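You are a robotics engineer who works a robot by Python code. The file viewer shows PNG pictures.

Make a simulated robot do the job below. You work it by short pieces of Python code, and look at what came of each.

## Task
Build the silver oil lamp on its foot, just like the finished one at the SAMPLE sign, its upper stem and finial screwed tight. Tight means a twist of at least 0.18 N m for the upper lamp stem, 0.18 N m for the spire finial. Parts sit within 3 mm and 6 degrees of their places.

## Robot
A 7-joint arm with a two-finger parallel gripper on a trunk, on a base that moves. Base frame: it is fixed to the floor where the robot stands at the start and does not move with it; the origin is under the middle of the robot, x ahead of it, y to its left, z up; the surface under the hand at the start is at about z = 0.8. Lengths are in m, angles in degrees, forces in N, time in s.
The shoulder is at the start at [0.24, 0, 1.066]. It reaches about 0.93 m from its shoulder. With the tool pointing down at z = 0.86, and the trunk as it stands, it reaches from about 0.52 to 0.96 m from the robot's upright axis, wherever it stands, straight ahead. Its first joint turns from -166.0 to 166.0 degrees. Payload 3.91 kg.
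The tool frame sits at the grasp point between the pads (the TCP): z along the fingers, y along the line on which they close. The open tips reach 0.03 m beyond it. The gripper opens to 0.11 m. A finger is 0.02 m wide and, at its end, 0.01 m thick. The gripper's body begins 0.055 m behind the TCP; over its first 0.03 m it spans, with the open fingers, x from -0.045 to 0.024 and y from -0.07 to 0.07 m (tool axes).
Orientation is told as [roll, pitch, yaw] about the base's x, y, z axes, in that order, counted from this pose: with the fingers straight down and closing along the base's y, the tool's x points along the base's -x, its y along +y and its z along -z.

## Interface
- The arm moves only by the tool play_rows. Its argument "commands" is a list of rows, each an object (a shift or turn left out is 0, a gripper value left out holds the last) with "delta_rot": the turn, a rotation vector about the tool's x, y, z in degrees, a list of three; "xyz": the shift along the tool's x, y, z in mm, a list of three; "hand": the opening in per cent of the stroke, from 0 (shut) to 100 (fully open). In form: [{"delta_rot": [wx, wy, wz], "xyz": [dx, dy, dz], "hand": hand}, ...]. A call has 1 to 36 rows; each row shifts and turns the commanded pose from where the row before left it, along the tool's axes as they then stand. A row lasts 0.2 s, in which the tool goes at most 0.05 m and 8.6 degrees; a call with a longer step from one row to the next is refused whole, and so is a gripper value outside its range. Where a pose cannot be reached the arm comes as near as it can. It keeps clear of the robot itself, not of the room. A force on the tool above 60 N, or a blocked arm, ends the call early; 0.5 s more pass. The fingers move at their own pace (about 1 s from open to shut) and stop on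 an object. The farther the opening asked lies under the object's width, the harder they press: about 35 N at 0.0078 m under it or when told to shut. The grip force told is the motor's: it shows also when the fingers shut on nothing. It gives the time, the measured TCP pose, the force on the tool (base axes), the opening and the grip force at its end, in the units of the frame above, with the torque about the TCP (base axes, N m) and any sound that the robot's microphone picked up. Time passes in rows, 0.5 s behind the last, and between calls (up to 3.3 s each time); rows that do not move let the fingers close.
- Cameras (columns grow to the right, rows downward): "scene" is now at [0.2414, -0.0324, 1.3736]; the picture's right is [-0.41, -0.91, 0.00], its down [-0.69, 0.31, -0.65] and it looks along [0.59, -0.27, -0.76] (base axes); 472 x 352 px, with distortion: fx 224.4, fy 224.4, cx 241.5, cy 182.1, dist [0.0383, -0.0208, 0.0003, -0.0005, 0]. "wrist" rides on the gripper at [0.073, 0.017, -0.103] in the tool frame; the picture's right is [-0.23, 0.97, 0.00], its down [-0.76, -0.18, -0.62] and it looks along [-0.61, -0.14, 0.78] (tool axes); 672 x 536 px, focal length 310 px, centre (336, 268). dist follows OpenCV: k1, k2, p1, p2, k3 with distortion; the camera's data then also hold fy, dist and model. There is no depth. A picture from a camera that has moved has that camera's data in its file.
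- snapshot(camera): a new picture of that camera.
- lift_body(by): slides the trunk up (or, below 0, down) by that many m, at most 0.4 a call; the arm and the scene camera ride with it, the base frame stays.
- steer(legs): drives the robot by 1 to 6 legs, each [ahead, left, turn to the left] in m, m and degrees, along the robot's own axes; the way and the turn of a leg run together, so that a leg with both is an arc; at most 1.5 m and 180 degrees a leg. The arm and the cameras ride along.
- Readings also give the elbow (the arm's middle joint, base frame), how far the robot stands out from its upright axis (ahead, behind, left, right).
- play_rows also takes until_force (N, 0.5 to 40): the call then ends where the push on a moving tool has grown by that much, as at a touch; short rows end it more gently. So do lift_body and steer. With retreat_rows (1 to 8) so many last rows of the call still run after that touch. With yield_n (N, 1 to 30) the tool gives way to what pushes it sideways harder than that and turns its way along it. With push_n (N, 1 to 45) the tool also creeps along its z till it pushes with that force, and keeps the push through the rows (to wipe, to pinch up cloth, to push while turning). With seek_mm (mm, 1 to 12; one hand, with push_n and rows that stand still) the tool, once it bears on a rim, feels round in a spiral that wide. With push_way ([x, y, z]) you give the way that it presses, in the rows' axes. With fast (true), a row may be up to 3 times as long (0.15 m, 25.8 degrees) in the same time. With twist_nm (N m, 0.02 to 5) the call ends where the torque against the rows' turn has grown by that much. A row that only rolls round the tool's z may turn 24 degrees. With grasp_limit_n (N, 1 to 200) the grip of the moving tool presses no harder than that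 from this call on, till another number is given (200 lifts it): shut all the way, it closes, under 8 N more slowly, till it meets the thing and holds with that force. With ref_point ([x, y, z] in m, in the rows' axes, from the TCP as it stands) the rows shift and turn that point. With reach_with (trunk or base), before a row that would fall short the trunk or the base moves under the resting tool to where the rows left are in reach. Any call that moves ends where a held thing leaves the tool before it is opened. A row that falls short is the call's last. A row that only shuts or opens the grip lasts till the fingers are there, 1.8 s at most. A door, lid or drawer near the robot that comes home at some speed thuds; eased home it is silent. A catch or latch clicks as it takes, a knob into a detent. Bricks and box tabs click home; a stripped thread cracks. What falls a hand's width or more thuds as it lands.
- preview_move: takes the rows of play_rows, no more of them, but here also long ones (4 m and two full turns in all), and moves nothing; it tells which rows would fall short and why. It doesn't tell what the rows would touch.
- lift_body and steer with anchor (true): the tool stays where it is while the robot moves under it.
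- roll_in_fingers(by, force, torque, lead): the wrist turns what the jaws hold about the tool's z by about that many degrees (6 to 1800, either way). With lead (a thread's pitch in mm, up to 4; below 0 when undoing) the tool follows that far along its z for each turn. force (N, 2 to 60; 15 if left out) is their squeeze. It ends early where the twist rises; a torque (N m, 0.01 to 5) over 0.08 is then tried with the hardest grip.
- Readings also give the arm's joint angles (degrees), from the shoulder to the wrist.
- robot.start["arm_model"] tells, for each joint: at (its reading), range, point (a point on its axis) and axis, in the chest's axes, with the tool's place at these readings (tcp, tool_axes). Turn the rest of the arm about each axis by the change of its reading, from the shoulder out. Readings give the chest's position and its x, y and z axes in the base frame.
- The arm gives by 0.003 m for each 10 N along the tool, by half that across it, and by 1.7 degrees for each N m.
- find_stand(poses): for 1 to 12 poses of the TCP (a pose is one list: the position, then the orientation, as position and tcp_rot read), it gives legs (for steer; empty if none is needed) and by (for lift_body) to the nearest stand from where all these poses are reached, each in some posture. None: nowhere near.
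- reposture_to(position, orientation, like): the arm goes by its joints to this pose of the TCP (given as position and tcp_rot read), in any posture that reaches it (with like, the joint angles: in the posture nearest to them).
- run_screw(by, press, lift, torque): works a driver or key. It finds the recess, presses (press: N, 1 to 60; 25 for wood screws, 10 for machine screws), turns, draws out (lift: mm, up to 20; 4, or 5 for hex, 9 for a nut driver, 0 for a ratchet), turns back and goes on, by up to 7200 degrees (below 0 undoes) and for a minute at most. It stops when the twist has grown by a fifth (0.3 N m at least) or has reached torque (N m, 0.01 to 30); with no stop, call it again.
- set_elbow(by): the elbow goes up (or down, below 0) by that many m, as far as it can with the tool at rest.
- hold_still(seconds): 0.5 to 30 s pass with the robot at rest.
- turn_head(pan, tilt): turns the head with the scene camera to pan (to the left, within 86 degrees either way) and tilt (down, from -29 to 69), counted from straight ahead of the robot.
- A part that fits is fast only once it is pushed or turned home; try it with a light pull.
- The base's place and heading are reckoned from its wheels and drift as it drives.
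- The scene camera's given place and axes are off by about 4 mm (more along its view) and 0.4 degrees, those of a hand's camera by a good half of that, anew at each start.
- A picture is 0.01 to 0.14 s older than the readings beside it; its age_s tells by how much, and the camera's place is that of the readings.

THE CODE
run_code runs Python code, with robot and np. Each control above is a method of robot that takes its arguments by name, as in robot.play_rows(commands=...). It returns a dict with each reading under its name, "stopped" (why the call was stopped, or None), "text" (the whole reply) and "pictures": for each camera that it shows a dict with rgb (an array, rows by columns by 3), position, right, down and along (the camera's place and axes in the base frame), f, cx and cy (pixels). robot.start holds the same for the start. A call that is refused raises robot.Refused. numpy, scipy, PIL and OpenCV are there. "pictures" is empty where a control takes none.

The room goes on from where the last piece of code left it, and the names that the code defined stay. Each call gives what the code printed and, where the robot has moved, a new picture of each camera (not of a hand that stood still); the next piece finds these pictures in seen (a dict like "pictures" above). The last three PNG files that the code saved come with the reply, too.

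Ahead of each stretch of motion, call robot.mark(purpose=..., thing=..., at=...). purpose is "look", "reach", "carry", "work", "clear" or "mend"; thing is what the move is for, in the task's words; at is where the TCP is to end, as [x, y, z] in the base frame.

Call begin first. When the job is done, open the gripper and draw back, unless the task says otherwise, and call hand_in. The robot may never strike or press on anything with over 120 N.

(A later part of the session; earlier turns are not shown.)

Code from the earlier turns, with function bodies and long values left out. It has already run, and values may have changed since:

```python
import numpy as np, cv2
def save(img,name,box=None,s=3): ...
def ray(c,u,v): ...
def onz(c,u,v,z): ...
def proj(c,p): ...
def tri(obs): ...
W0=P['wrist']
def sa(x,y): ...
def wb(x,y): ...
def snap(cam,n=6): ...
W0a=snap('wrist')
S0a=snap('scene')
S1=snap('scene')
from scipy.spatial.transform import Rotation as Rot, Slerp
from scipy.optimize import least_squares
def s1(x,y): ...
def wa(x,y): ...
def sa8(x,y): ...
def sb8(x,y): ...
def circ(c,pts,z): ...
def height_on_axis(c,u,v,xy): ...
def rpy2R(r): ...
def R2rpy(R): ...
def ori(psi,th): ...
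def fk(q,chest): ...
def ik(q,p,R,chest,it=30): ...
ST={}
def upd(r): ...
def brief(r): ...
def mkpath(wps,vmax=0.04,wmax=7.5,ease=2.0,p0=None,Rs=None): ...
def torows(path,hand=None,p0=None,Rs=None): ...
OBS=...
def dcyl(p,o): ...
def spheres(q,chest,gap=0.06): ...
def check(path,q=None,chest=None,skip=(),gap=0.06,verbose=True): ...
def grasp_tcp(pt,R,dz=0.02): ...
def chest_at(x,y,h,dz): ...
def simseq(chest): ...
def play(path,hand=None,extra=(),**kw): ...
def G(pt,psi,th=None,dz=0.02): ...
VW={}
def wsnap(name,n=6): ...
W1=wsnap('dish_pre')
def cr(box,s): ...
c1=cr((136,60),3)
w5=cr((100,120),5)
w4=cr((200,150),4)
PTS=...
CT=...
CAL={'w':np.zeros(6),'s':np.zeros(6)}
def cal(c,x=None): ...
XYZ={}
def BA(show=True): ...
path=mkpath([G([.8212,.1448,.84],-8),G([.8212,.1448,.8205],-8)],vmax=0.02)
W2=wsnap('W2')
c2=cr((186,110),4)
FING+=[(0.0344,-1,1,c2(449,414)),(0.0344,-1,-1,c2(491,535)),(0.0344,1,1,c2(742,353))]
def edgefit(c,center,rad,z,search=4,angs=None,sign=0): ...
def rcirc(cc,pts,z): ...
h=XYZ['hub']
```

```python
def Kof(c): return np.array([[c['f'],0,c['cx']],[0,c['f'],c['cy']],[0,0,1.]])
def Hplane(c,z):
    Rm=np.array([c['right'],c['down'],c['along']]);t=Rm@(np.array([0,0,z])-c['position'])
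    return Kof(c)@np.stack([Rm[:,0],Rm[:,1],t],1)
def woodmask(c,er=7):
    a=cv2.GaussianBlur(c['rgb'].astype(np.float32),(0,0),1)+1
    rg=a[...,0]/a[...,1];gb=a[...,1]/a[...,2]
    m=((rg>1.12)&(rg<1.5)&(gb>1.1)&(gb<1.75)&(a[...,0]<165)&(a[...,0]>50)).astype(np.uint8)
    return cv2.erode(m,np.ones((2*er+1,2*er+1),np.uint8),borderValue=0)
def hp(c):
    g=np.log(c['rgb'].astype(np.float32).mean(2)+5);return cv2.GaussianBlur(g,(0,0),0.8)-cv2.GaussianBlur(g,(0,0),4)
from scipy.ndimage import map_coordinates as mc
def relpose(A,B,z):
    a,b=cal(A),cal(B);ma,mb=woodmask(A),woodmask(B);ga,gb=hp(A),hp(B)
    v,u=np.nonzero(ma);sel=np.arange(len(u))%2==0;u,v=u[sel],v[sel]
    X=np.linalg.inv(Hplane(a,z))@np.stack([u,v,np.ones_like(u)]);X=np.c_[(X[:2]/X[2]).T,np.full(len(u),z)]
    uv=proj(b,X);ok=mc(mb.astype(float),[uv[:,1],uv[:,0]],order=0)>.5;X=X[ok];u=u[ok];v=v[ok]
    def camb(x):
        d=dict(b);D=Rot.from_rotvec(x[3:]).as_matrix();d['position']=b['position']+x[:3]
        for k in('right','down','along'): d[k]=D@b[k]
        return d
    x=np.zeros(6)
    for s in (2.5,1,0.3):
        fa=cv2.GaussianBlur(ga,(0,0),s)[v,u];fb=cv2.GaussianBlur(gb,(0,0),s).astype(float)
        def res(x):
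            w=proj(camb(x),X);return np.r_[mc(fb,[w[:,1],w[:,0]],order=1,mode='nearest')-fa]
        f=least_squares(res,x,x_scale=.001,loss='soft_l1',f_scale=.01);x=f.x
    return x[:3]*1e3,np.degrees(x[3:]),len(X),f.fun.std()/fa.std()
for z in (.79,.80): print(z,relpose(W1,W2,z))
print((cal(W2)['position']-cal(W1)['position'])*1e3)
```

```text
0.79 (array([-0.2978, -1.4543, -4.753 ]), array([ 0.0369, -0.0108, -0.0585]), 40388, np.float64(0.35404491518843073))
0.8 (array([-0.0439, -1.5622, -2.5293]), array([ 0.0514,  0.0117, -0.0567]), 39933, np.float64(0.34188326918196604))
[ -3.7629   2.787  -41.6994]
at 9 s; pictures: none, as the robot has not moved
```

```python
def Mof(c): return np.array([c['right'],c['down'],c['along']]).T
LOG=[(c['tR'].T@Mof(c),c['tR'].T@(c['position']-c['tp'])) for c in (W0a,W1,W2)]
def nominal():
    return Rot.from_matrix([l[0] for l in LOG]).mean().as_matrix(),np.mean([l[1] for l in LOG]+[[.073,.017,-.103]]*10,0)
print(nominal())
print(Rot.from_matrix(Mof(W2)@Mof(W1).T).as_rotvec(degrees=True))
CMD={'p':np.array([0.8068,0.1468,0.8333]),'R':Rot.from_matrix(Mof(W2)@nominal()[0].T).as_matrix()}
print(R2rpy(CMD['R']))
def settle(r,p=None,R=None):
    """update state; keep commanded pose if given, else estimate from readings"""
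    upd(r);ST['pm'],ST['Rm']=ST['p'].copy(),ST['R'].copy()
    c=r['pictures'].get('wrist') or robot.snapshot(camera='wrist')['pictures']['wrist']
    LOG.append((ST['Rm'].T@Mof(c),ST['Rm'].T@(c['position']-ST['pm'])))
    Mn,tn=nominal();Rc=Rot.from_matrix(Mof(c)@Mn.T).as_matrix();pc=c['position']-Rc@tn
    ST['pe']=(pc+ST['pm'])/2;ST['Re']=Rc
    if p is not None:
        print('reading-cmd',np.round((ST['pm']-p)*1e3,1),'cam-cmd',np.round((pc-p)*1e3,1),'fk-cmd',np.round((fk(ST['q'],ST['chest'])[0]-p)*1e3,1),'rot',np.round(Rot.from_matrix(Rc@R.T).as_rotvec(degrees=True),2))
        ST['p'],ST['R']=np.array(p),R
    else:
        ST['p'],ST['R']=ST['pe'],Rc;print('pose from readings',ST['pm'],pc)
    brief(r);return r
def play(path,hand=None,free=False,**kw):
    r=robot.play_rows(commands=torows(path,hand),**kw)
    return settle(r) if (r['stopped'] or free) else settle(r,*path[-1])
def still(n): return [(ST['p'].copy(),ST['R'].copy())]*n
def grip(h,n=1,**kw):
    r=robot.play_rows(commands=[{'hand':h}]*n,**kw);return settle(r,ST['p'],ST['R'])
ST['p'],ST['R']=CMD['p'],CMD['R']
r=grip(0)
W3=wsnap('W3');save(W3['rgb'],'a.png',(186,110,486,350),4)
```

```text
(array([[-0.2259, -0.762 , -0.607 ],
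       [ 0.9741, -0.1761, -0.1414],
       [ 0.0009, -0.6232,  0.782 ]]), array([ 0.0729,  0.0172, -0.1031]))
[ 0.1133 -0.5527  0.0897]
[ -0.3682  52.2976 171.7662]
reading-cmd [-0.1  0.9  1.6] cam-cmd [0.2 0.3 1.8] fk-cmd [ 0.  -0.4 -0.2] rot [-0.12 -0.04 -0.1 ]
{'stopped': None, 'time_s': 9.9, 'position': [0.8067, 0.1477, 0.8349], 'tcp_rot': [-0.2, 52.3, 171.9], 'wrist_force': [-0.2, -0.3, 0.1], 'ft_torque': [-0.05, 0.0, 0.04], 'finger_gap': 0.0229, 'grip_force': 35.0, 'joint angles': [-78.9, 88.1, 105.1, 113.8, 138.4, 35.2, -52.8], 'elbow': [0.3401, 0.3486, 1.047], 'chest position': [0.1402, 0.0001, 1.0652]} {'mean force': [-0.23, 0.07, 0.48], "joints allow a turn about the tool's z of": [270.0, -180.0]}
at 10 s; pictures: scene, wrist, a.png
```

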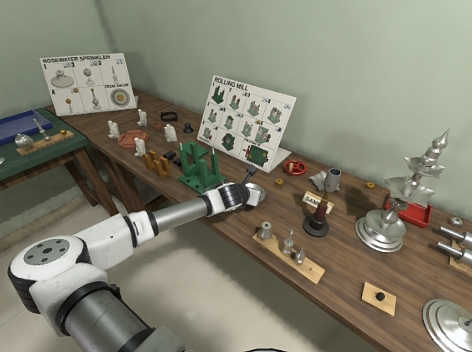

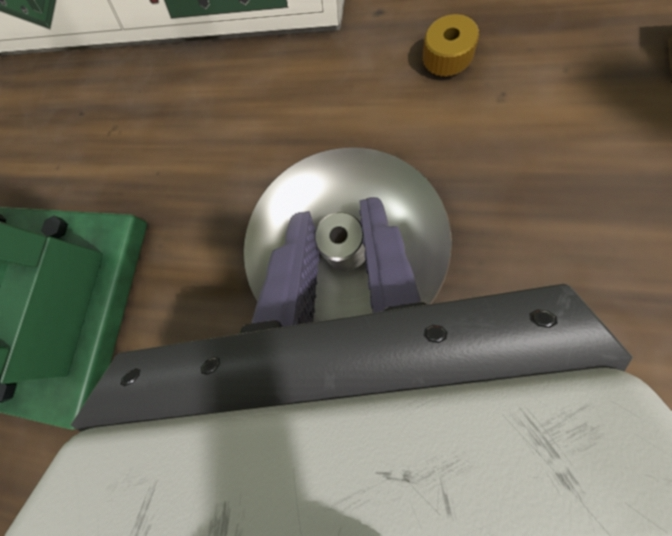

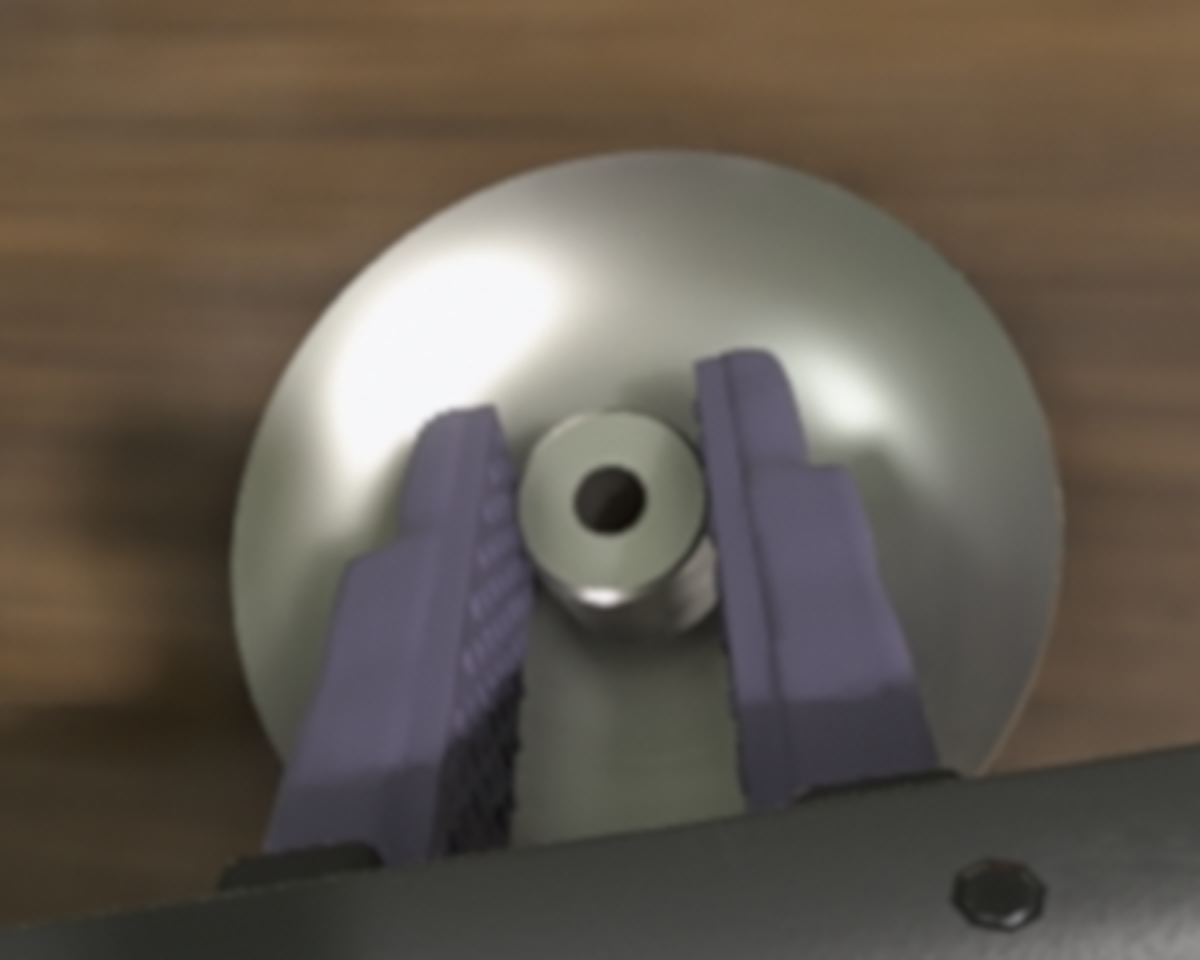

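```python
UP_T=ST['Re'].T@[0,0,1.];print(UP_T,ori(0,52).T@[0,0,1.])
robot.mark(purpose="look",thing="lamp foot",at=[float(x) for x in ST['p']])
r=robot.turn_head(pan=-50,tilt=47);settle(r,ST['p'],ST['R'])
S2=snap('scene',10);VW['S2']=S2;save(S2['rgb'],'a.png',None,3)
path=mkpath([G([.8212,.1448,.87],-8),G([.76,.10,1.0],-25),G([.63,-.10,1.06],-68),G([.533,-.27,1.06],-90)])
q=check(path,gap=.023);print(robot.preview_move(commands=torows(path))['text'])
def heldclear(path,rad,below,dz=.02,skip=()):
    C=np.array([p+R[:,2]*dz-[0,0,below] for p,R in path]);o={}
    for n,ob in OBS.items():
        if n in skip: continue
        d=dcyl(C,(ob[0],ob[1],ob[2]+rad,ob[3]));o[n]=(round(float(d.min()),3),int(d.argmin()))
    print('held',sorted([(v,k) for k,v in o.items()])[:4])
heldclear(path,.056,.028)
p2=mkpath([G([.53,-.40,1.05],-90),G([.53,-.40,.86],-90)],p0=path[-1][0],Rs=path[-1][1]);check(p2,q,gap=.023)
print(robot.preview_move(commands=torows(path+p2))['text'])
```

```text
[ 0.7918 -0.0019 -0.6108] [ 0.788   0.     -0.6157]
reading-cmd [-0.1  0.9  1.6] cam-cmd [0.2 0.3 1.8] fk-cmd [ 0.  -0.4 -0.3] rot [-0.13 -0.03 -0.08]
{'stopped': None, 'time_s': 11.7, 'position': [0.8067, 0.1477, 0.8349], 'tcp_rot': [-0.2, 52.3, 171.9], 'wrist_force': [0.5, 0.7, 2.1], 'ft_torque': [-0.06, -0.01, -0.04], 'finger_gap': 0.0227, 'grip_force': 35.0, 'joint angles': [-78.9, 88.1, 105.1, 113.8, 138.4, 35.2, -52.8], 'elbow': [0.3401, 0.3486, 1.047], 'chest position': [0.1402, 0.0001, 1.0651]} {}
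rows 18 ikerr 0.0001 q [-56. 110.  72. 136.  53.  36.  13.] elbow [0.4542 0.2603 1.1968] [((0.037, 'body', 0), 'vase'), ((0.061, 'finger', 10), 'torch'), ((0.074, 'body', 0), 'green'), ((0.112, 'body', 2), 'stem')]
every row is in reach
held [((0.02, 10), 'torch'), ((0.077, 17), 'rod'), ((0.079, 0), 'green'), ((0.095, 0), 'card1')]
rows 10 ikerr 0.0000 q [-21. 110. 112. 129. 138.  15. -58.] elbow [0.5729 0.0905 1.1745] [((-0.002, 'finger', 9), 'rod'), ((0.038, 'finger', 9), 'foot'), ((0.094, 'body', 6), 'sample_bb'), ((0.115, 'elbow', 9), 'torch')]
every row is in reach
at 12 s; pictures: scene, wrist, a.png
```

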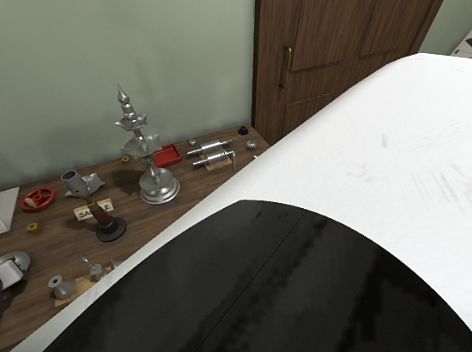

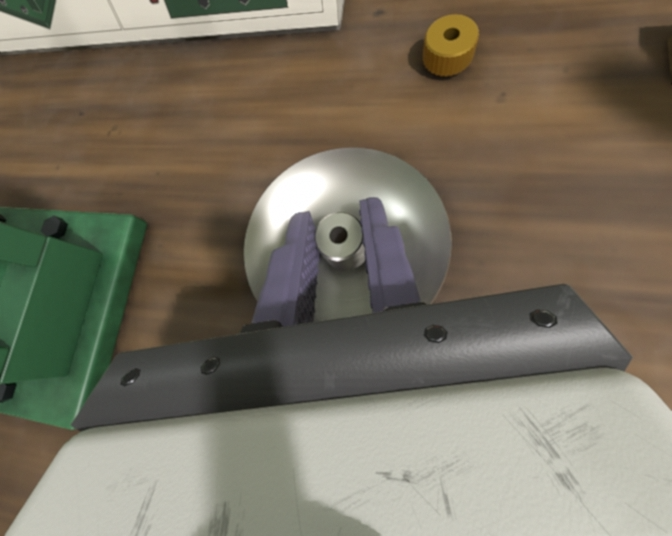

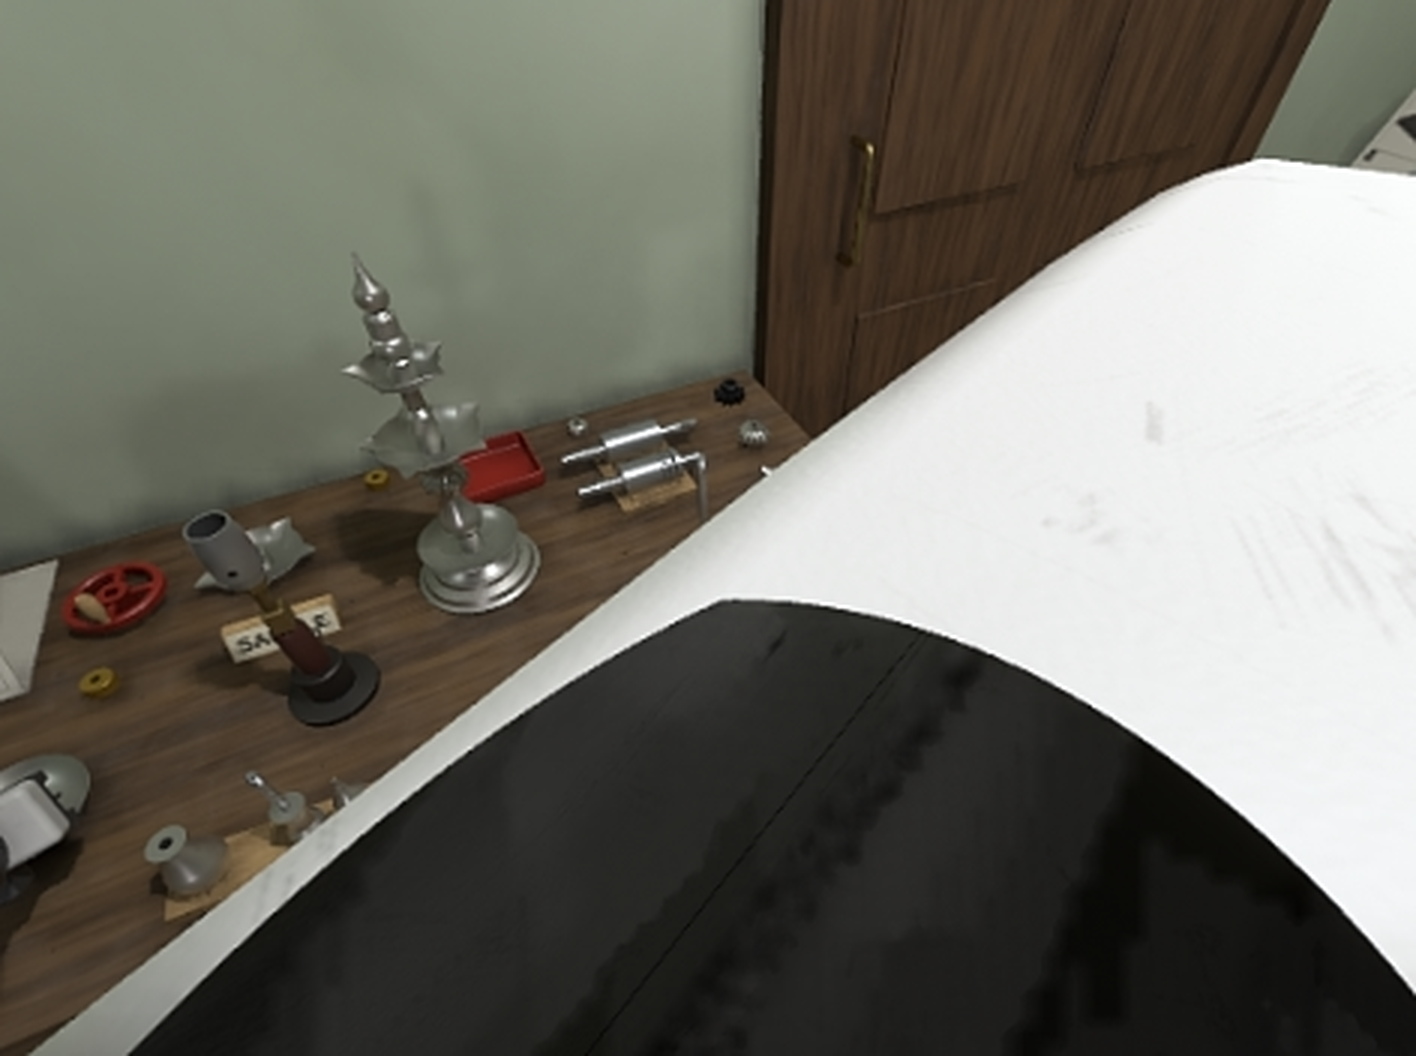

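```python
r=robot.turn_head(pan=-24,tilt=44);settle(r,ST['p'],ST['R'])
OBS.update({'sample':(0.762,-0.274,0.02,1.165),'sample_sb':(0.762,-0.274,0.048,1.07),'sample_bb':(0.762,-0.274,0.068,1.0),'torch':(0.74,-0.086,0.022,1.03),
 'stem':(0.618,-0.009,0.014,0.916),'finial':(0.600,-0.043,0.014,0.878),'vase':(0.6505,0.0595,0.02,0.872),'rod':(0.529,-0.396,0.004,1.012),'foot':(0.529,-0.396,0.066,0.82)})
TH=52.3
path=mkpath([G([.8222,.1448,.87],-8),G([.745,.10,1.01],-27),G([.615,-.08,1.07],-68),G([.535,-.25,1.07],-88)],vmax=.035,wmax=6)
q=check(path,gap=.023);heldclear(path,.056,.028)
t=robot.preview_move(commands=torows(path))['text'];print(t)
if t.startswith('every'):
    robot.mark(purpose="carry",thing="drip dish of the lamp",at=[float(x) for x in G([.529,-.396,.865],-90)[0]])
    r=play(path)
    def wsnap(name,n=6):
        c=snap('wrist',n);c['tp']=ST['p'].copy();c['tR']=ST['Re'].copy();c['pos_read']=c['position'].copy();c['pe']=ST['pe'].copy()
        c['position']=(0.6*ST['p']+0.4*ST['pe'])+ST['Re']@nominal()[1];VW[name]=c;return c
    W4=wsnap('W4');save(W4['rgb'],'a.png',(0,0,672,400),2)
```

```text
reading-cmd [-0.1  0.9  1.6] cam-cmd [0.2 0.4 1.8] fk-cmd [ 0.  -0.4 -0.3] rot [-0.12 -0.02 -0.06]
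{'stopped': None, 'time_s': 13.0, 'position': [0.8067, 0.1477, 0.8349], 'tcp_rot': [-0.2, 52.3, 171.9], 'wrist_force': [-1.1, 0.7, 2.0], 'ft_torque': [-0.03, -0.02, -0.01], 'finger_gap': 0.0227, 'grip_force': 34.7, 'joint angles': [-78.9, 88.1, 105.1, 113.8, 138.4, 35.2, -52.8], 'elbow': [0.3401, 0.3486, 1.047], 'chest position': [0.1402, 0.0001, 1.0651]} {}
rows 21 ikerr 0.0001 q [-61. 110.  69. 137.  51.  38.  14.] elbow [0.4326 0.2765 1.1971] [((0.042, 'body', 0), 'vase'), ((0.074, 'body', 1), 'green'), ((0.076, 'finger', 12), 'torch'), ((0.11, 'body', 3), 'stem')]
held [((0.033, 12), 'torch'), ((0.079, 1), 'green'), ((0.091, 20), 'rod'), ((0.095, 0), 'card1')]
every row is in reach
pose from readings [0.7237 0.1    1.0315] [0.7236 0.1013 1.0311]
{'stopped': 'stopped in row 8: the held thing left the tool; the commanded pose is now the measured one', 'time_s': 15.0, 'position': [0.7237, 0.1, 1.0315], 'tcp_rot': [0.1, 52.4, 150.1], 'wrist_force': [0.1, 0.3, -0.3], 'ft_torque': [0.01, 0.0, 0.01], 'finger_gap': 0.0, 'grip_force': 24.7, 'joint angles': [-92.3, 105.4, 83.1, 124.5, 77.3, 34.6, -4.9], 'elbow': [0.2629, 0.3473, 1.1664], 'chest position': [0.1404, 0.0, 1.0653]} {"joints allow a turn about the tool's z of": [180.0, -50.0], 'heard': 'thud', 'stopped in row 8': 'the held thing left the tool; the commanded pose is now the measured one'}
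at 15 s; pictures: scene, wrist, a.png
```

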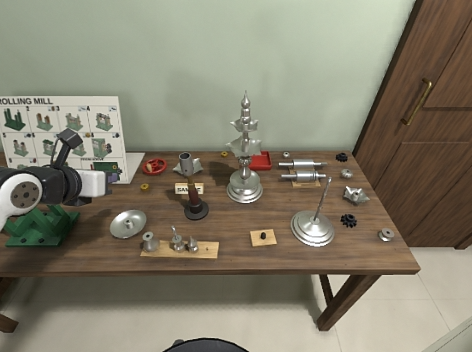

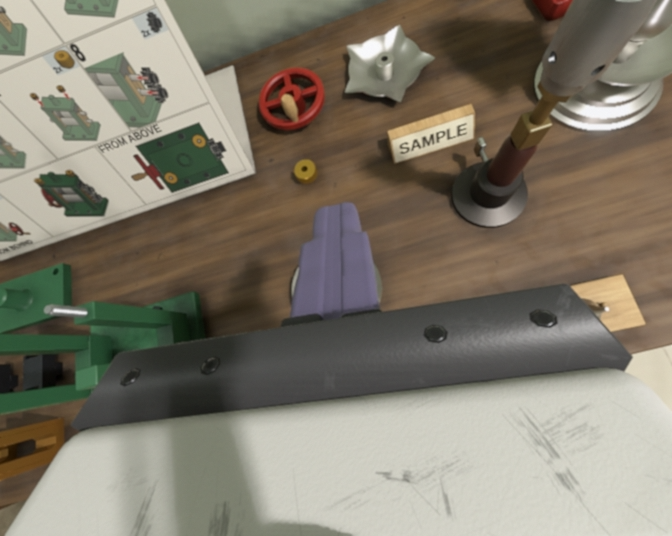

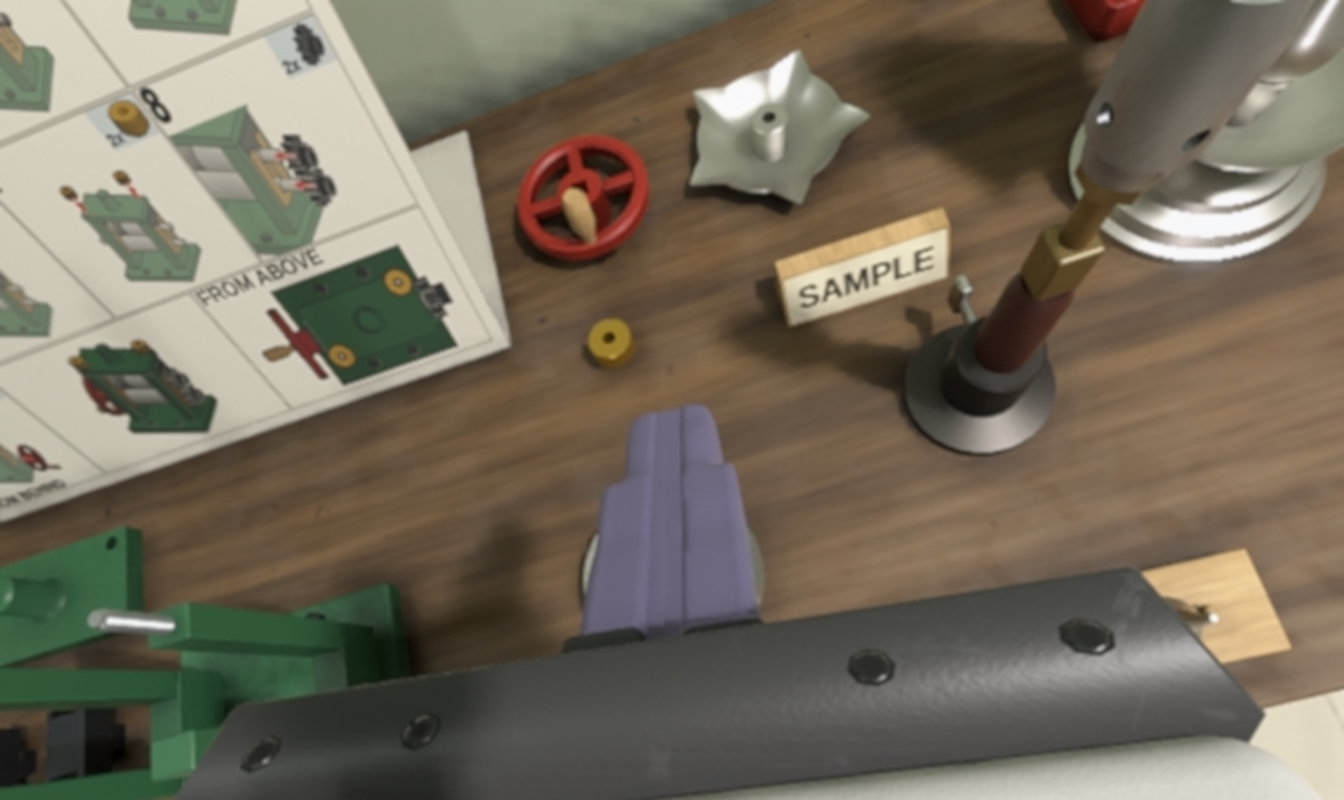

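```python
c4=cr((0,0),2)
S3=snap('scene',10);VW['S3']=S3
def s2(x,y): return (x/3-.5,y/3-.5)
PTS['yellow']['W4']=c4(609,338);PTS['knotA']['W4']=c4(671,369);PTS['knotB']['W4']=c4(543,320);PTS['signA']['W4']=c4(789,326);PTS['card']['W4']=c4(510,346)
PTS['fintip']['W4']=c4(1213,617);PTS['green']['W4']=c4(390,586);PTS['green'].pop('W0')
PTS['boardA']={'S0':sa(556,708),'S1':s1(976,811),'W0':wb(281,233),'W4':c4(1245,549)}
PTS['boardB']={'S0':sa(550,771),'S1':s1(950,851),'W0':wb(248,99),'W4':c4(1290,649)}
PTS['signB']={'W0':w4(149,654),'W1':(640,71),'W4':c4(775,262)}
PTS['vase']['S2']=s2(165,844);PTS['torch']['S2']=s2(205,526);PTS['yellow']['S2']=s2(96,680)
tn=nominal()[1]
W0a['position']=np.array([0.6135,0.1857,1.0815])+W0a['tR']@tn
W2['position']=np.array([0.8068,0.1468,0.8335])+CMD['R']@tn
W1['position']=W2['position']-np.array([-3.8,1.3,-45.2])/1e3
def BA(show=True):
    names=[n for n in PTS if len(PTS[n])>1];vs=sorted({v for n in names for v in PTS[n]});N=15+3*len(vs)
    X0=np.array([tri([(cal(VW[v]),*uv) for v,uv in PTS[n].items()])[0] for n in names])
    def res(x,det=False):
        cams={};out=[];D={}
        for j,v in enumerate(vs):
            c=VW[v];d=cal(c,x[6:12] if 'dist' in c else x[:6]);d['position']=d['position']+x[15+3*j:18+3*j];cams[v]=d
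        for i,n in enumerate(names):
            for v,uv in PTS[n].items():
                e=proj(cams[v],x[N+3*i:N+3+3*i])[0]-uv;out+=list(e/0.5);D.setdefault(n,{})[v]=np.round(e,1).tolist()
        ct=cal(CT,x[:6])
        for g,sy,sx,uv in FING:
            e=proj(ct,[sx*x[12],sy*(g/2+x[14]),x[13]])[0]-uv;out+=list(e/0.8);D.setdefault('fing',[]).append(np.round(e,1).tolist())
        out+=list(x[:3]/.0025)+list(x[3:6]/.005)+list(x[6:9]/np.array([.004,.004,.007]))+list(x[9:12]/.007)+[(x[12]-.009)/.002,(x[13]-.03)/.001,x[14]/.0007]+list(x[15:N]/.0007)
        return D if det else np.array(out)
    f=least_squares(res,np.r_[CAL['w'],CAL['s'],.009,.03,0,np.zeros(N-15),X0.ravel()],loss='soft_l1',x_scale=.001)
    x=f.x;CAL['w']=x[:6];CAL['s']=x[6:12];sd=np.sqrt(np.diag(np.linalg.inv(f.jac.T@f.jac)))
    print('w',x[:3]*1e3,np.degrees(x[3:6]),'sd',sd[:3]*1e3,np.degrees(sd[3:6]));print('s',x[6:9]*1e3,np.degrees(x[9:12]),'fing',x[12:15])
    D=res(x,True);print({v:np.round(x[15+3*j:18+3*j]*1e3,1).tolist() for j,v in enumerate(vs)})
    for j,v in enumerate(vs): VW[v]['dpos']=x[15+3*j:18+3*j]
    for i,n in enumerate(names):
        XYZ[n]=x[N+3*i:N+3+3*i]
        if show is True or (show and n in show): print(n,XYZ[n],np.round(sd[N+3*i:N+3+3*i]*1e3,1),D[n])
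    if show is True: print(D['fing'])
Mn,tn=nominal();CT.update(position=tn,right=Mn[:,0],down=Mn[:,1],along=Mn[:,2])
NOM=(Mn,tn);nominal=lambda:NOM
BA()
save(S3['rgb'],'a.png',(95,195,225,265),9)
save(W3['rgb'],'b.png',(280,180,410,300),9)
save(W4['rgb'],'c.png',(335,15,445,115),9)
```

```text
w [-1.0295 -1.4293 -3.1121] [-0.005  -0.0081 -0.154 ] sd [0.3263 0.7328 1.3616] [0.0982 0.0893 0.1436]
s [-1.0588 -1.4014  1.2071] [ 0.196  -0.2296 -0.2712] fing [0.0091 0.0305 0.0007]
{'S0': [0.1, 0.1, -0.1], 'S1': [0.2, -0.1, 0.3], 'S2': [-0.1, 0.1, -0.1], 'W0': [-0.2, 0.3, 0.4], 'W1': [-0.1, -0.1, 0.3], 'W2': [0.3, 0.1, -0.2], 'W4': [-0.0, -0.6, -0.6]}
hub [0.8219 0.1443 0.8205] [1.2 0.5 2.4] {'S0': [-0.3, 0.1], 'S1': [0.1, -0.9], 'W0': [0.3, -0.2], 'W1': [0.0, -0.0], 'W2': [0.1, -0.0]}
vase [0.6518 0.0595 0.8686] [1.1 0.8 2.3] {'S0': [-0.1, 0.1], 'S1': [0.2, -0.2], 'W0': [0.0, 0.0], 'S2': [0.0, 0.1]}
stemtip [ 0.6192 -0.0093  0.9125] [1.1 1.4 2.4] {'S0': [0.0, -0.8], 'W0': [0.0, -0.2]}
fintip [ 0.6009 -0.0433  0.8749] [0.9 1.1 2.1] {'S0': [0.1, 0.1], 'W0': [-0.0, 0.1], 'W4': [-0.0, 0.0]}
yellow [0.915  0.0543 0.8133] [1.7 0.9 2.2] {'S0': [0.3, 0.2], 'S1': [0.5, -0.2], 'W0': [0.2, -0.1], 'W1': [-0.0, 0.3], 'W2': [0.1, -0.1], 'W4': [-0.1, -0.3], 'S2': [-0.3, -0.2]}
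torch [ 0.7414 -0.0864  1.0243] [1.6 1.3 1.7] {'S0': [-0.0, 0.7], 'S1': [0.1, -0.1], 'W0': [0.0, 0.2], 'S2': [0.1, 0.2]}
knotA [0.88   0.0353 0.7944] [1.7 1.2 2.6] {'W0': [-0.2, 0.0], 'W1': [-0.1, -0.5], 'W2': [0.1, 0.2], 'W4': [-0.2, 0.3]}
signA [ 0.8483 -0.0374  0.799 ] [1.3 1.3 2.2] {'W0': [0.0, 0.4], 'W1': [-0.1, -0.1], 'S0': [0.2, -0.4], 'W4': [0.3, 0.5]}
card [0.9677 0.1059 0.7985] [2.5 0.7 2.5] {'S0': [0.4, -0.1], 'S1': [-0.3, 0.1], 'W1': [0.2, -0.1], 'W2': [-0.5, -0.0], 'W4': [0.8, 0.1]}
green [0.8868 0.2655 0.793 ] [1.9 1.8 2.9] {'S1': [-0.5, 0.6], 'W1': [-0.4, 0.3], 'W2': [0.1, -0.3], 'W4': [0.3, -0.3]}
knotB [0.9718 0.0782 0.7944] [2.4 0.8 2.5] {'W1': [0.7, -0.0], 'W2': [-0.2, 0.1], 'W4': [-0.4, 0.0]}
boardA [ 0.5956 -0.1144  0.8087] [1.  1.3 2.3] {'S0': [-0.2, 0.1], 'S1': [0.1, -0.5], 'W0': [-0.1, -0.5], 'W4': [-0.1, -0.2]}
boardB [ 0.5505 -0.0925  0.8079] [0.9 1.3 2.3] {'S0': [-0.5, -0.1], 'S1': [-0.1, 0.5], 'W0': [0.0, 0.0], 'W4': [0.1, -0.1]}
signB [ 0.8766 -0.0498  0.823 ] [1.4 1.4 2.1] {'W0': [-0.1, 0.2], 'W1': [-0.0, 0.1], 'W4': [-0.0, -0.0]}
[[0.3, -0.4], [-0.4, -1.4], [0.3, -0.3], [0.4, 0.2], [-0.4, 0.4], [0.3, 1.2], [-0.8, 0.7], [0.1, -0.1], [-0.0, -0.1], [-0.4, -0.1]]
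at 15 s; pictures: a.png, b.png, c.png
```

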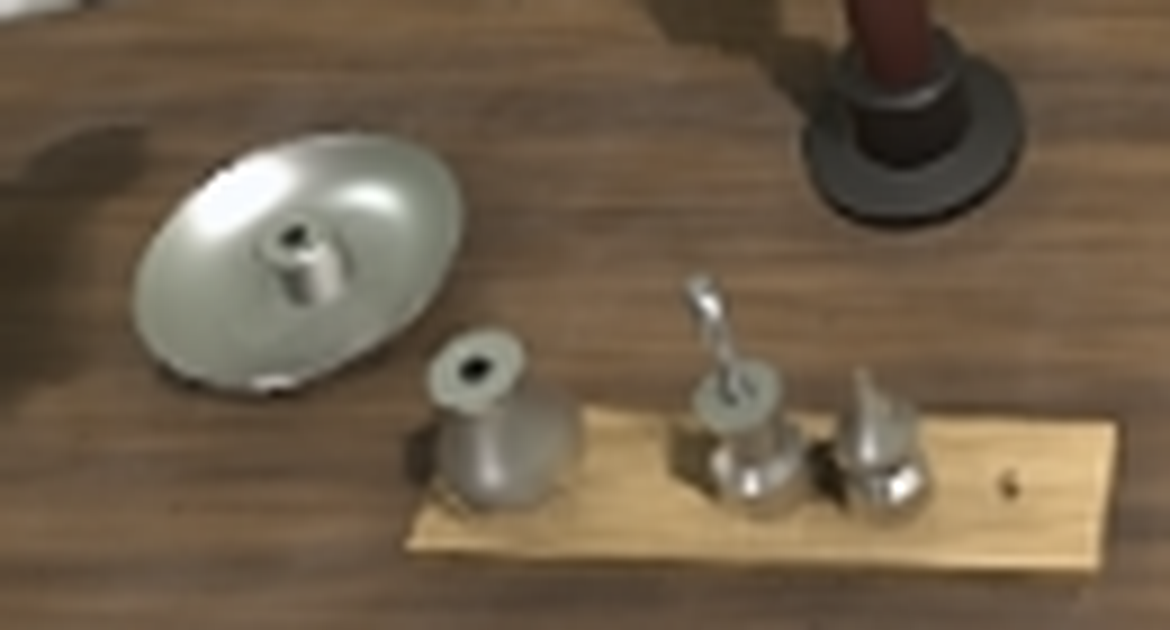

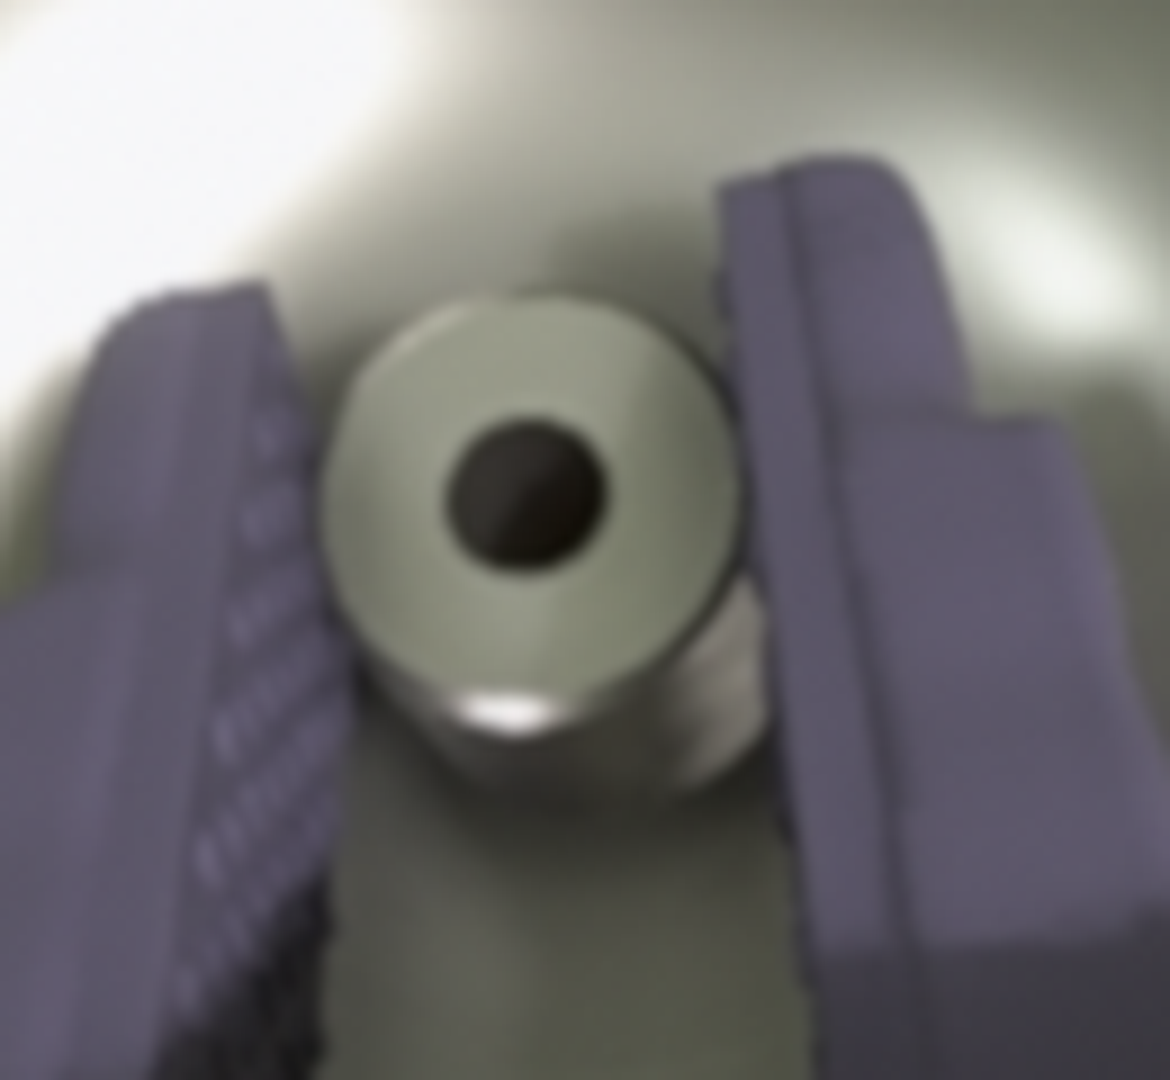

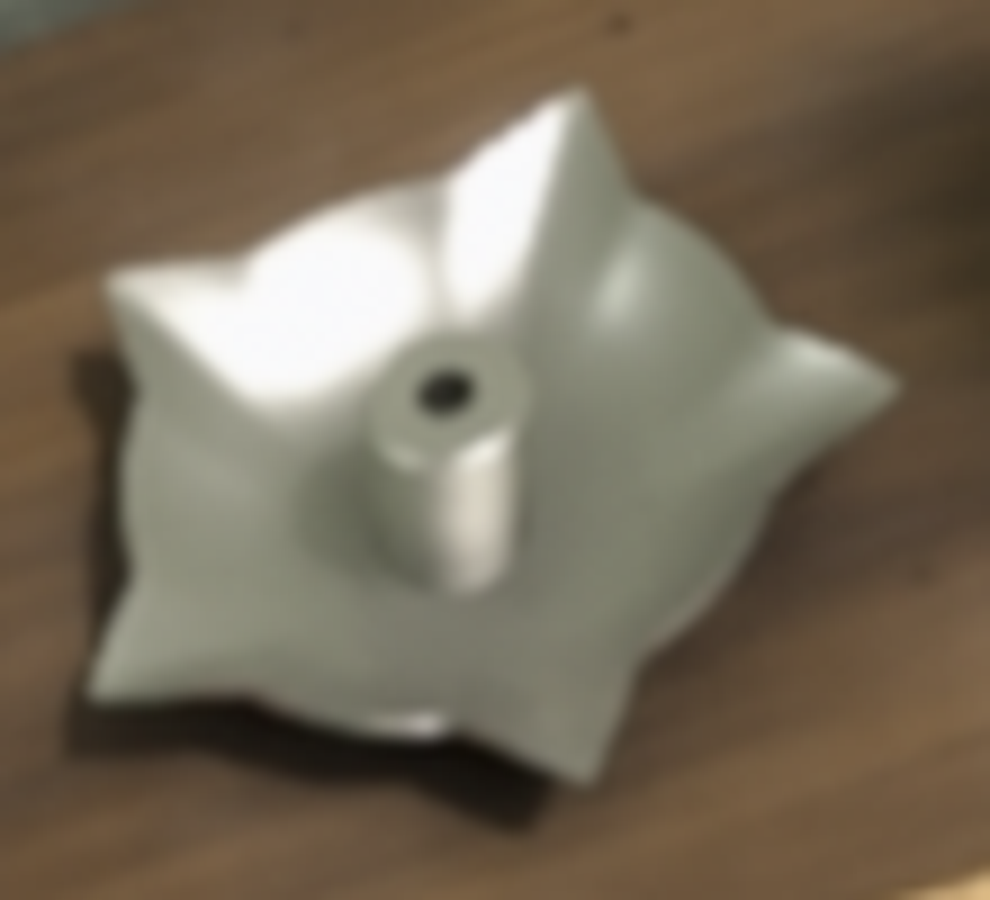

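```python
s3=cr((95,195),9)
D=onz(cal(S3),*s3(293,236),.8205);print(D)
print(rcirc(cal(S3),[s3(*p) for p in [(132,305),(250,393),(400,330),(465,210),(350,132),(210,180)]],.81))
OBS['green']=(0.865,0.36,0.085,0.95);TH=52
path=mkpath([G([.742,.104,.97],-50,dz=.016),G([D[0],D[1],.855],-68,dz=.016)],vmax=.035,wmax=7)
q=check(path,gap=.035)
check(mkpath([G([D[0],D[1],.812],-68,dz=.016)],p0=path[-1][0],Rs=path[-1][1]),q,gap=.035)
t=robot.preview_move(commands=torows(path))['text'];print(t)
```

```text
[0.7684 0.1174 0.8205]
[0.769  0.1188 0.0535]
rows 8 ikerr 0.0000 q [-78.  76.  88.  93.  59.  64.  63.] elbow [0.3461 0.3354 0.9804] [((0.044, 'wrist', 7), 'green'), ((0.068, 'finger', 5), 'vase'), ((0.126, 'finger', 0), 'torch'), ((0.127, 'finger', 3), 'stem')]
rows 3 ikerr 0.0000 q [-78.  73.  90.  92.  61.  63.  66.] elbow [0.3452 0.3294 0.9587] [((0.036, 'wrist', 2), 'green'), ((0.061, 'body', 2), 'vase'), ((0.143, 'body', 2), 'stem'), ((0.158, 'finger', 2), 'torch')]
every row is in reach
at 15 s; pictures: scene, wrist
```

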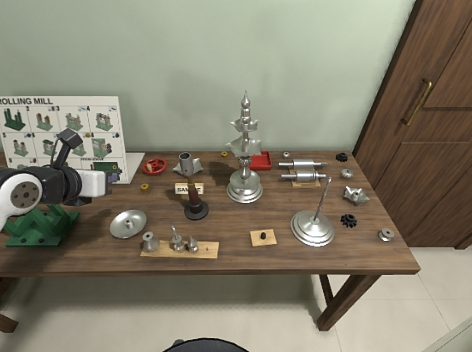

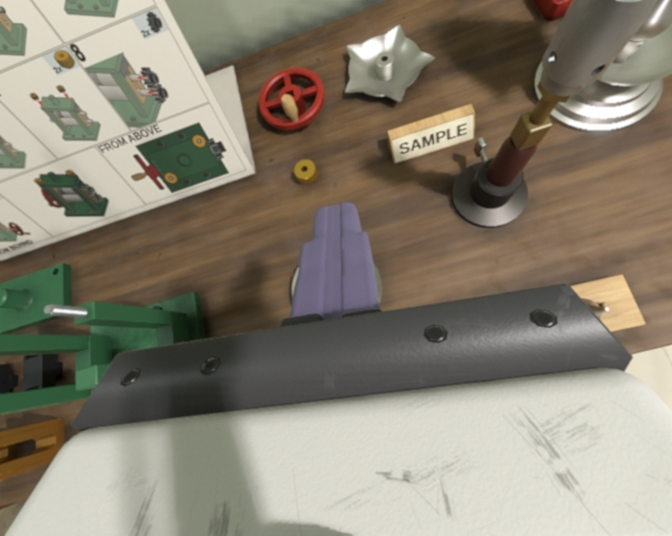

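```python
D=np.array([.7686,.118,.8205])
path=mkpath([G([.75,.11,.96],-38,dz=.016),G([D[0],D[1],.85],-45,dz=.016)],vmax=.035,wmax=7)
q=check(path,gap=.035)
check(mkpath([G([D[0],D[1],.812],-45,dz=.016)],p0=path[-1][0],Rs=path[-1][1]),q,gap=.035)
t=robot.preview_move(commands=torows(path))['text'];print(t)
robot.mark(purpose="mend",thing="drip dish of the lamp",at=[float(x) for x in G([D[0],D[1],.816],-45,dz=.016)[0]])
r=play(path,hand={0:31})
W5=wsnap('W5');save(W5['rgb'],'a.png',(186,110,486,350),4)
```

```text
rows 7 ikerr 0.0000 q [-86.  82.  96. 108.  73.  40.  35.] elbow [0.3021 0.3522 1.0108] [((0.039, 'body', 6), 'vase'), ((0.074, 'body', 6), 'green'), ((0.108, 'body', 4), 'stem'), ((0.129, 'finger', 0), 'torch')]
rows 3 ikerr 0.0000 q [-86.  79.  99. 107.  75.  38.  37.] elbow [0.3025 0.3482 0.9897] [((0.027, 'body', 2), 'vase'), ((0.074, 'body', 2), 'green'), ((0.109, 'body', 0), 'stem'), ((0.148, 'body', 2), 'finial')]
every row is in reach
reading-cmd [-1.1  1.  -0.3] cam-cmd [0.5 0.2 0.4] fk-cmd [-0.2  0.3 -1.6] rot [ 0.06 -0.12  0.15]
{'stopped': None, 'time_s': 17.0, 'position': [0.7586, 0.1279, 0.8596], 'tcp_rot': [-0.3, 52.1, 135.0], 'wrist_force': [-0.9, 0.3, -0.3], 'ft_torque': [0.0, 0.02, 0.01], 'finger_gap': 0.0338, 'grip_force': 0.0, 'joint angles': [-85.8, 81.7, 96.1, 108.6, 73.5, 39.9, 34.3], 'elbow': [0.2998, 0.3521, 1.0098], 'chest position': [0.1403, 0.0001, 1.0654]} {"joints allow a turn about the tool's z of": [140.0, -300.0]}
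at 17 s; pictures: scene, wrist, a.png
```

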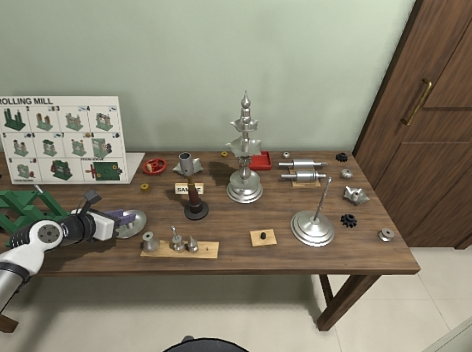

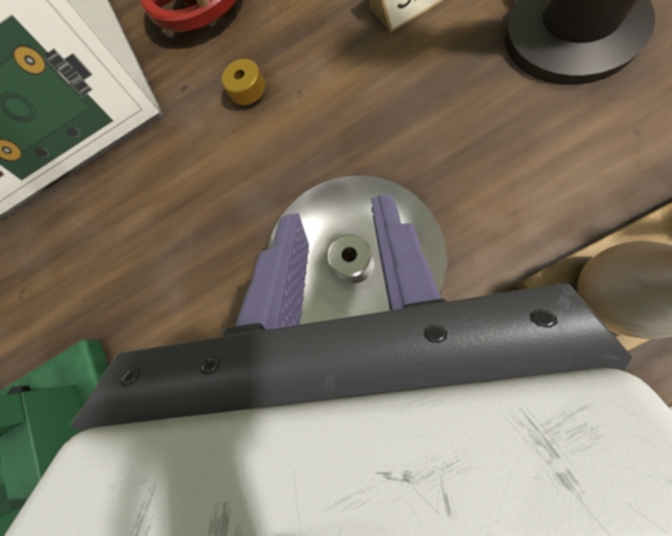

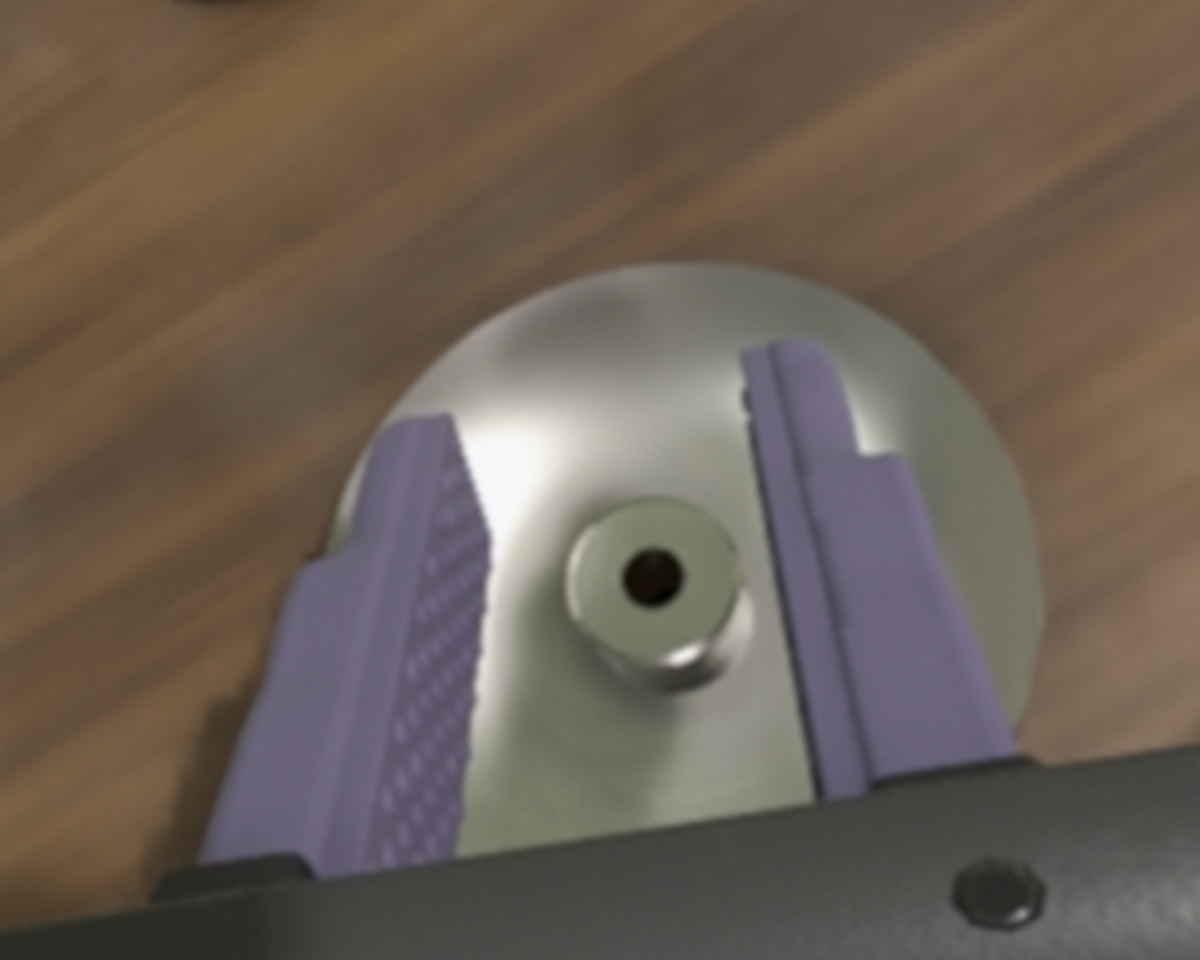

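```python
PTS['hub2']={'S3':s3(293,236),'W5':c2(653,577)};PTS['yellow']['W5']=(239,73.5);PTS['card']['W5']=(160.5,112.5)
BA(['hub2','yellow','card'])
D=onz(cal(W5),*c2(653,577),.8205);print(D)
path=mkpath([G([D[0],D[1],.838],-45,dz=.013),G([D[0],D[1],.822],-45,dz=.013)],vmax=.01,ease=.01)
path+=[G([D[0],D[1],z],-45,dz=.013) for z in np.arange(.8205,.8085,-.0015)]
r=play(path,until_force=2)
print(ST['p']+ST['R']@[-.009,0,.0305])
W6=wsnap('W6');save(W6['rgb'],'a.png',(186,110,486,350),4)
```

```text
w [-1.0719 -1.45   -3.0552] [-0.0121  0.0096 -0.1699] sd [0.325  0.673  1.2511] [0.0969 0.0879 0.1438]
s [-1.045  -1.5144  1.0835] [ 0.2015 -0.2466 -0.2866] fing [0.0091 0.0305 0.0007]
{'S0': [0.1, 0.1, -0.1], 'S1': [0.2, -0.1, 0.3], 'S2': [-0.1, 0.1, -0.1], 'S3': [-0.0, 0.1, -0.0], 'W0': [-0.2, 0.3, 0.5], 'W1': [-0.1, -0.1, 0.5], 'W2': [0.3, 0.1, 0.1], 'W4': [0.1, -0.5, -0.5], 'W5': [-0.1, -0.1, -0.8]}
yellow [0.9148 0.0544 0.8137] [1.6 0.8 2. ] {'S0': [0.3, 0.2], 'S1': [0.5, -0.1], 'W0': [0.2, -0.1], 'W1': [0.1, 0.3], 'W2': [0.2, -0.0], 'W4': [-0.1, -0.3], 'S2': [-0.3, -0.3], 'W5': [-0.3, 0.2]}
card [0.967  0.1063 0.7995] [2.3 0.7 2.3] {'S0': [0.3, -0.1], 'S1': [-0.4, 0.1], 'W1': [-0.1, -0.1], 'W2': [-0.8, -0.2], 'W4': [0.6, 0.2], 'W5': [0.6, -0.1]}
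hub2 [0.7673 0.1177 0.8215] [1.3 0.7 3.5] {'S3': [-0.1, 0.1], 'W5': [0.0, -0.0]}
[0.7679 0.1176 0.8205]
pose from readings [0.7597 0.1242 0.83  ] [0.7601 0.124  0.8312]
{'stopped': "stopped in row 6: the force on the tool changed by as much as was asked; the commanded pose now lies on the row's line, as far along as the tool got", 'time_s': 19.1, 'position': [0.7597, 0.1242, 0.83], 'tcp_rot': [-0.1, 52.1, 135.1], 'wrist_force': [0.3, -0.4, 0.8], 'ft_torque': [0.04, 0.03, 0.0], 'finger_gap': 0.0338, 'grip_force': 0.0, 'joint angles': [-85.4, 79.5, 98.7, 107.6, 75.3, 38.2, 35.7], 'elbow': [0.3019, 0.3487, 0.9987], 'chest position': [0.1403, 0.0001, 1.0654]} {"joints allow a turn about the tool's z of": [130.0, -310.0], 'stopped in row 6': "the force on the tool changed by as much as was asked; the commanded pose now lies on the row's line, as far along as the tool got"}
[0.773  0.1111 0.8048]
at 19 s; pictures: scene, wrist, a.png
```

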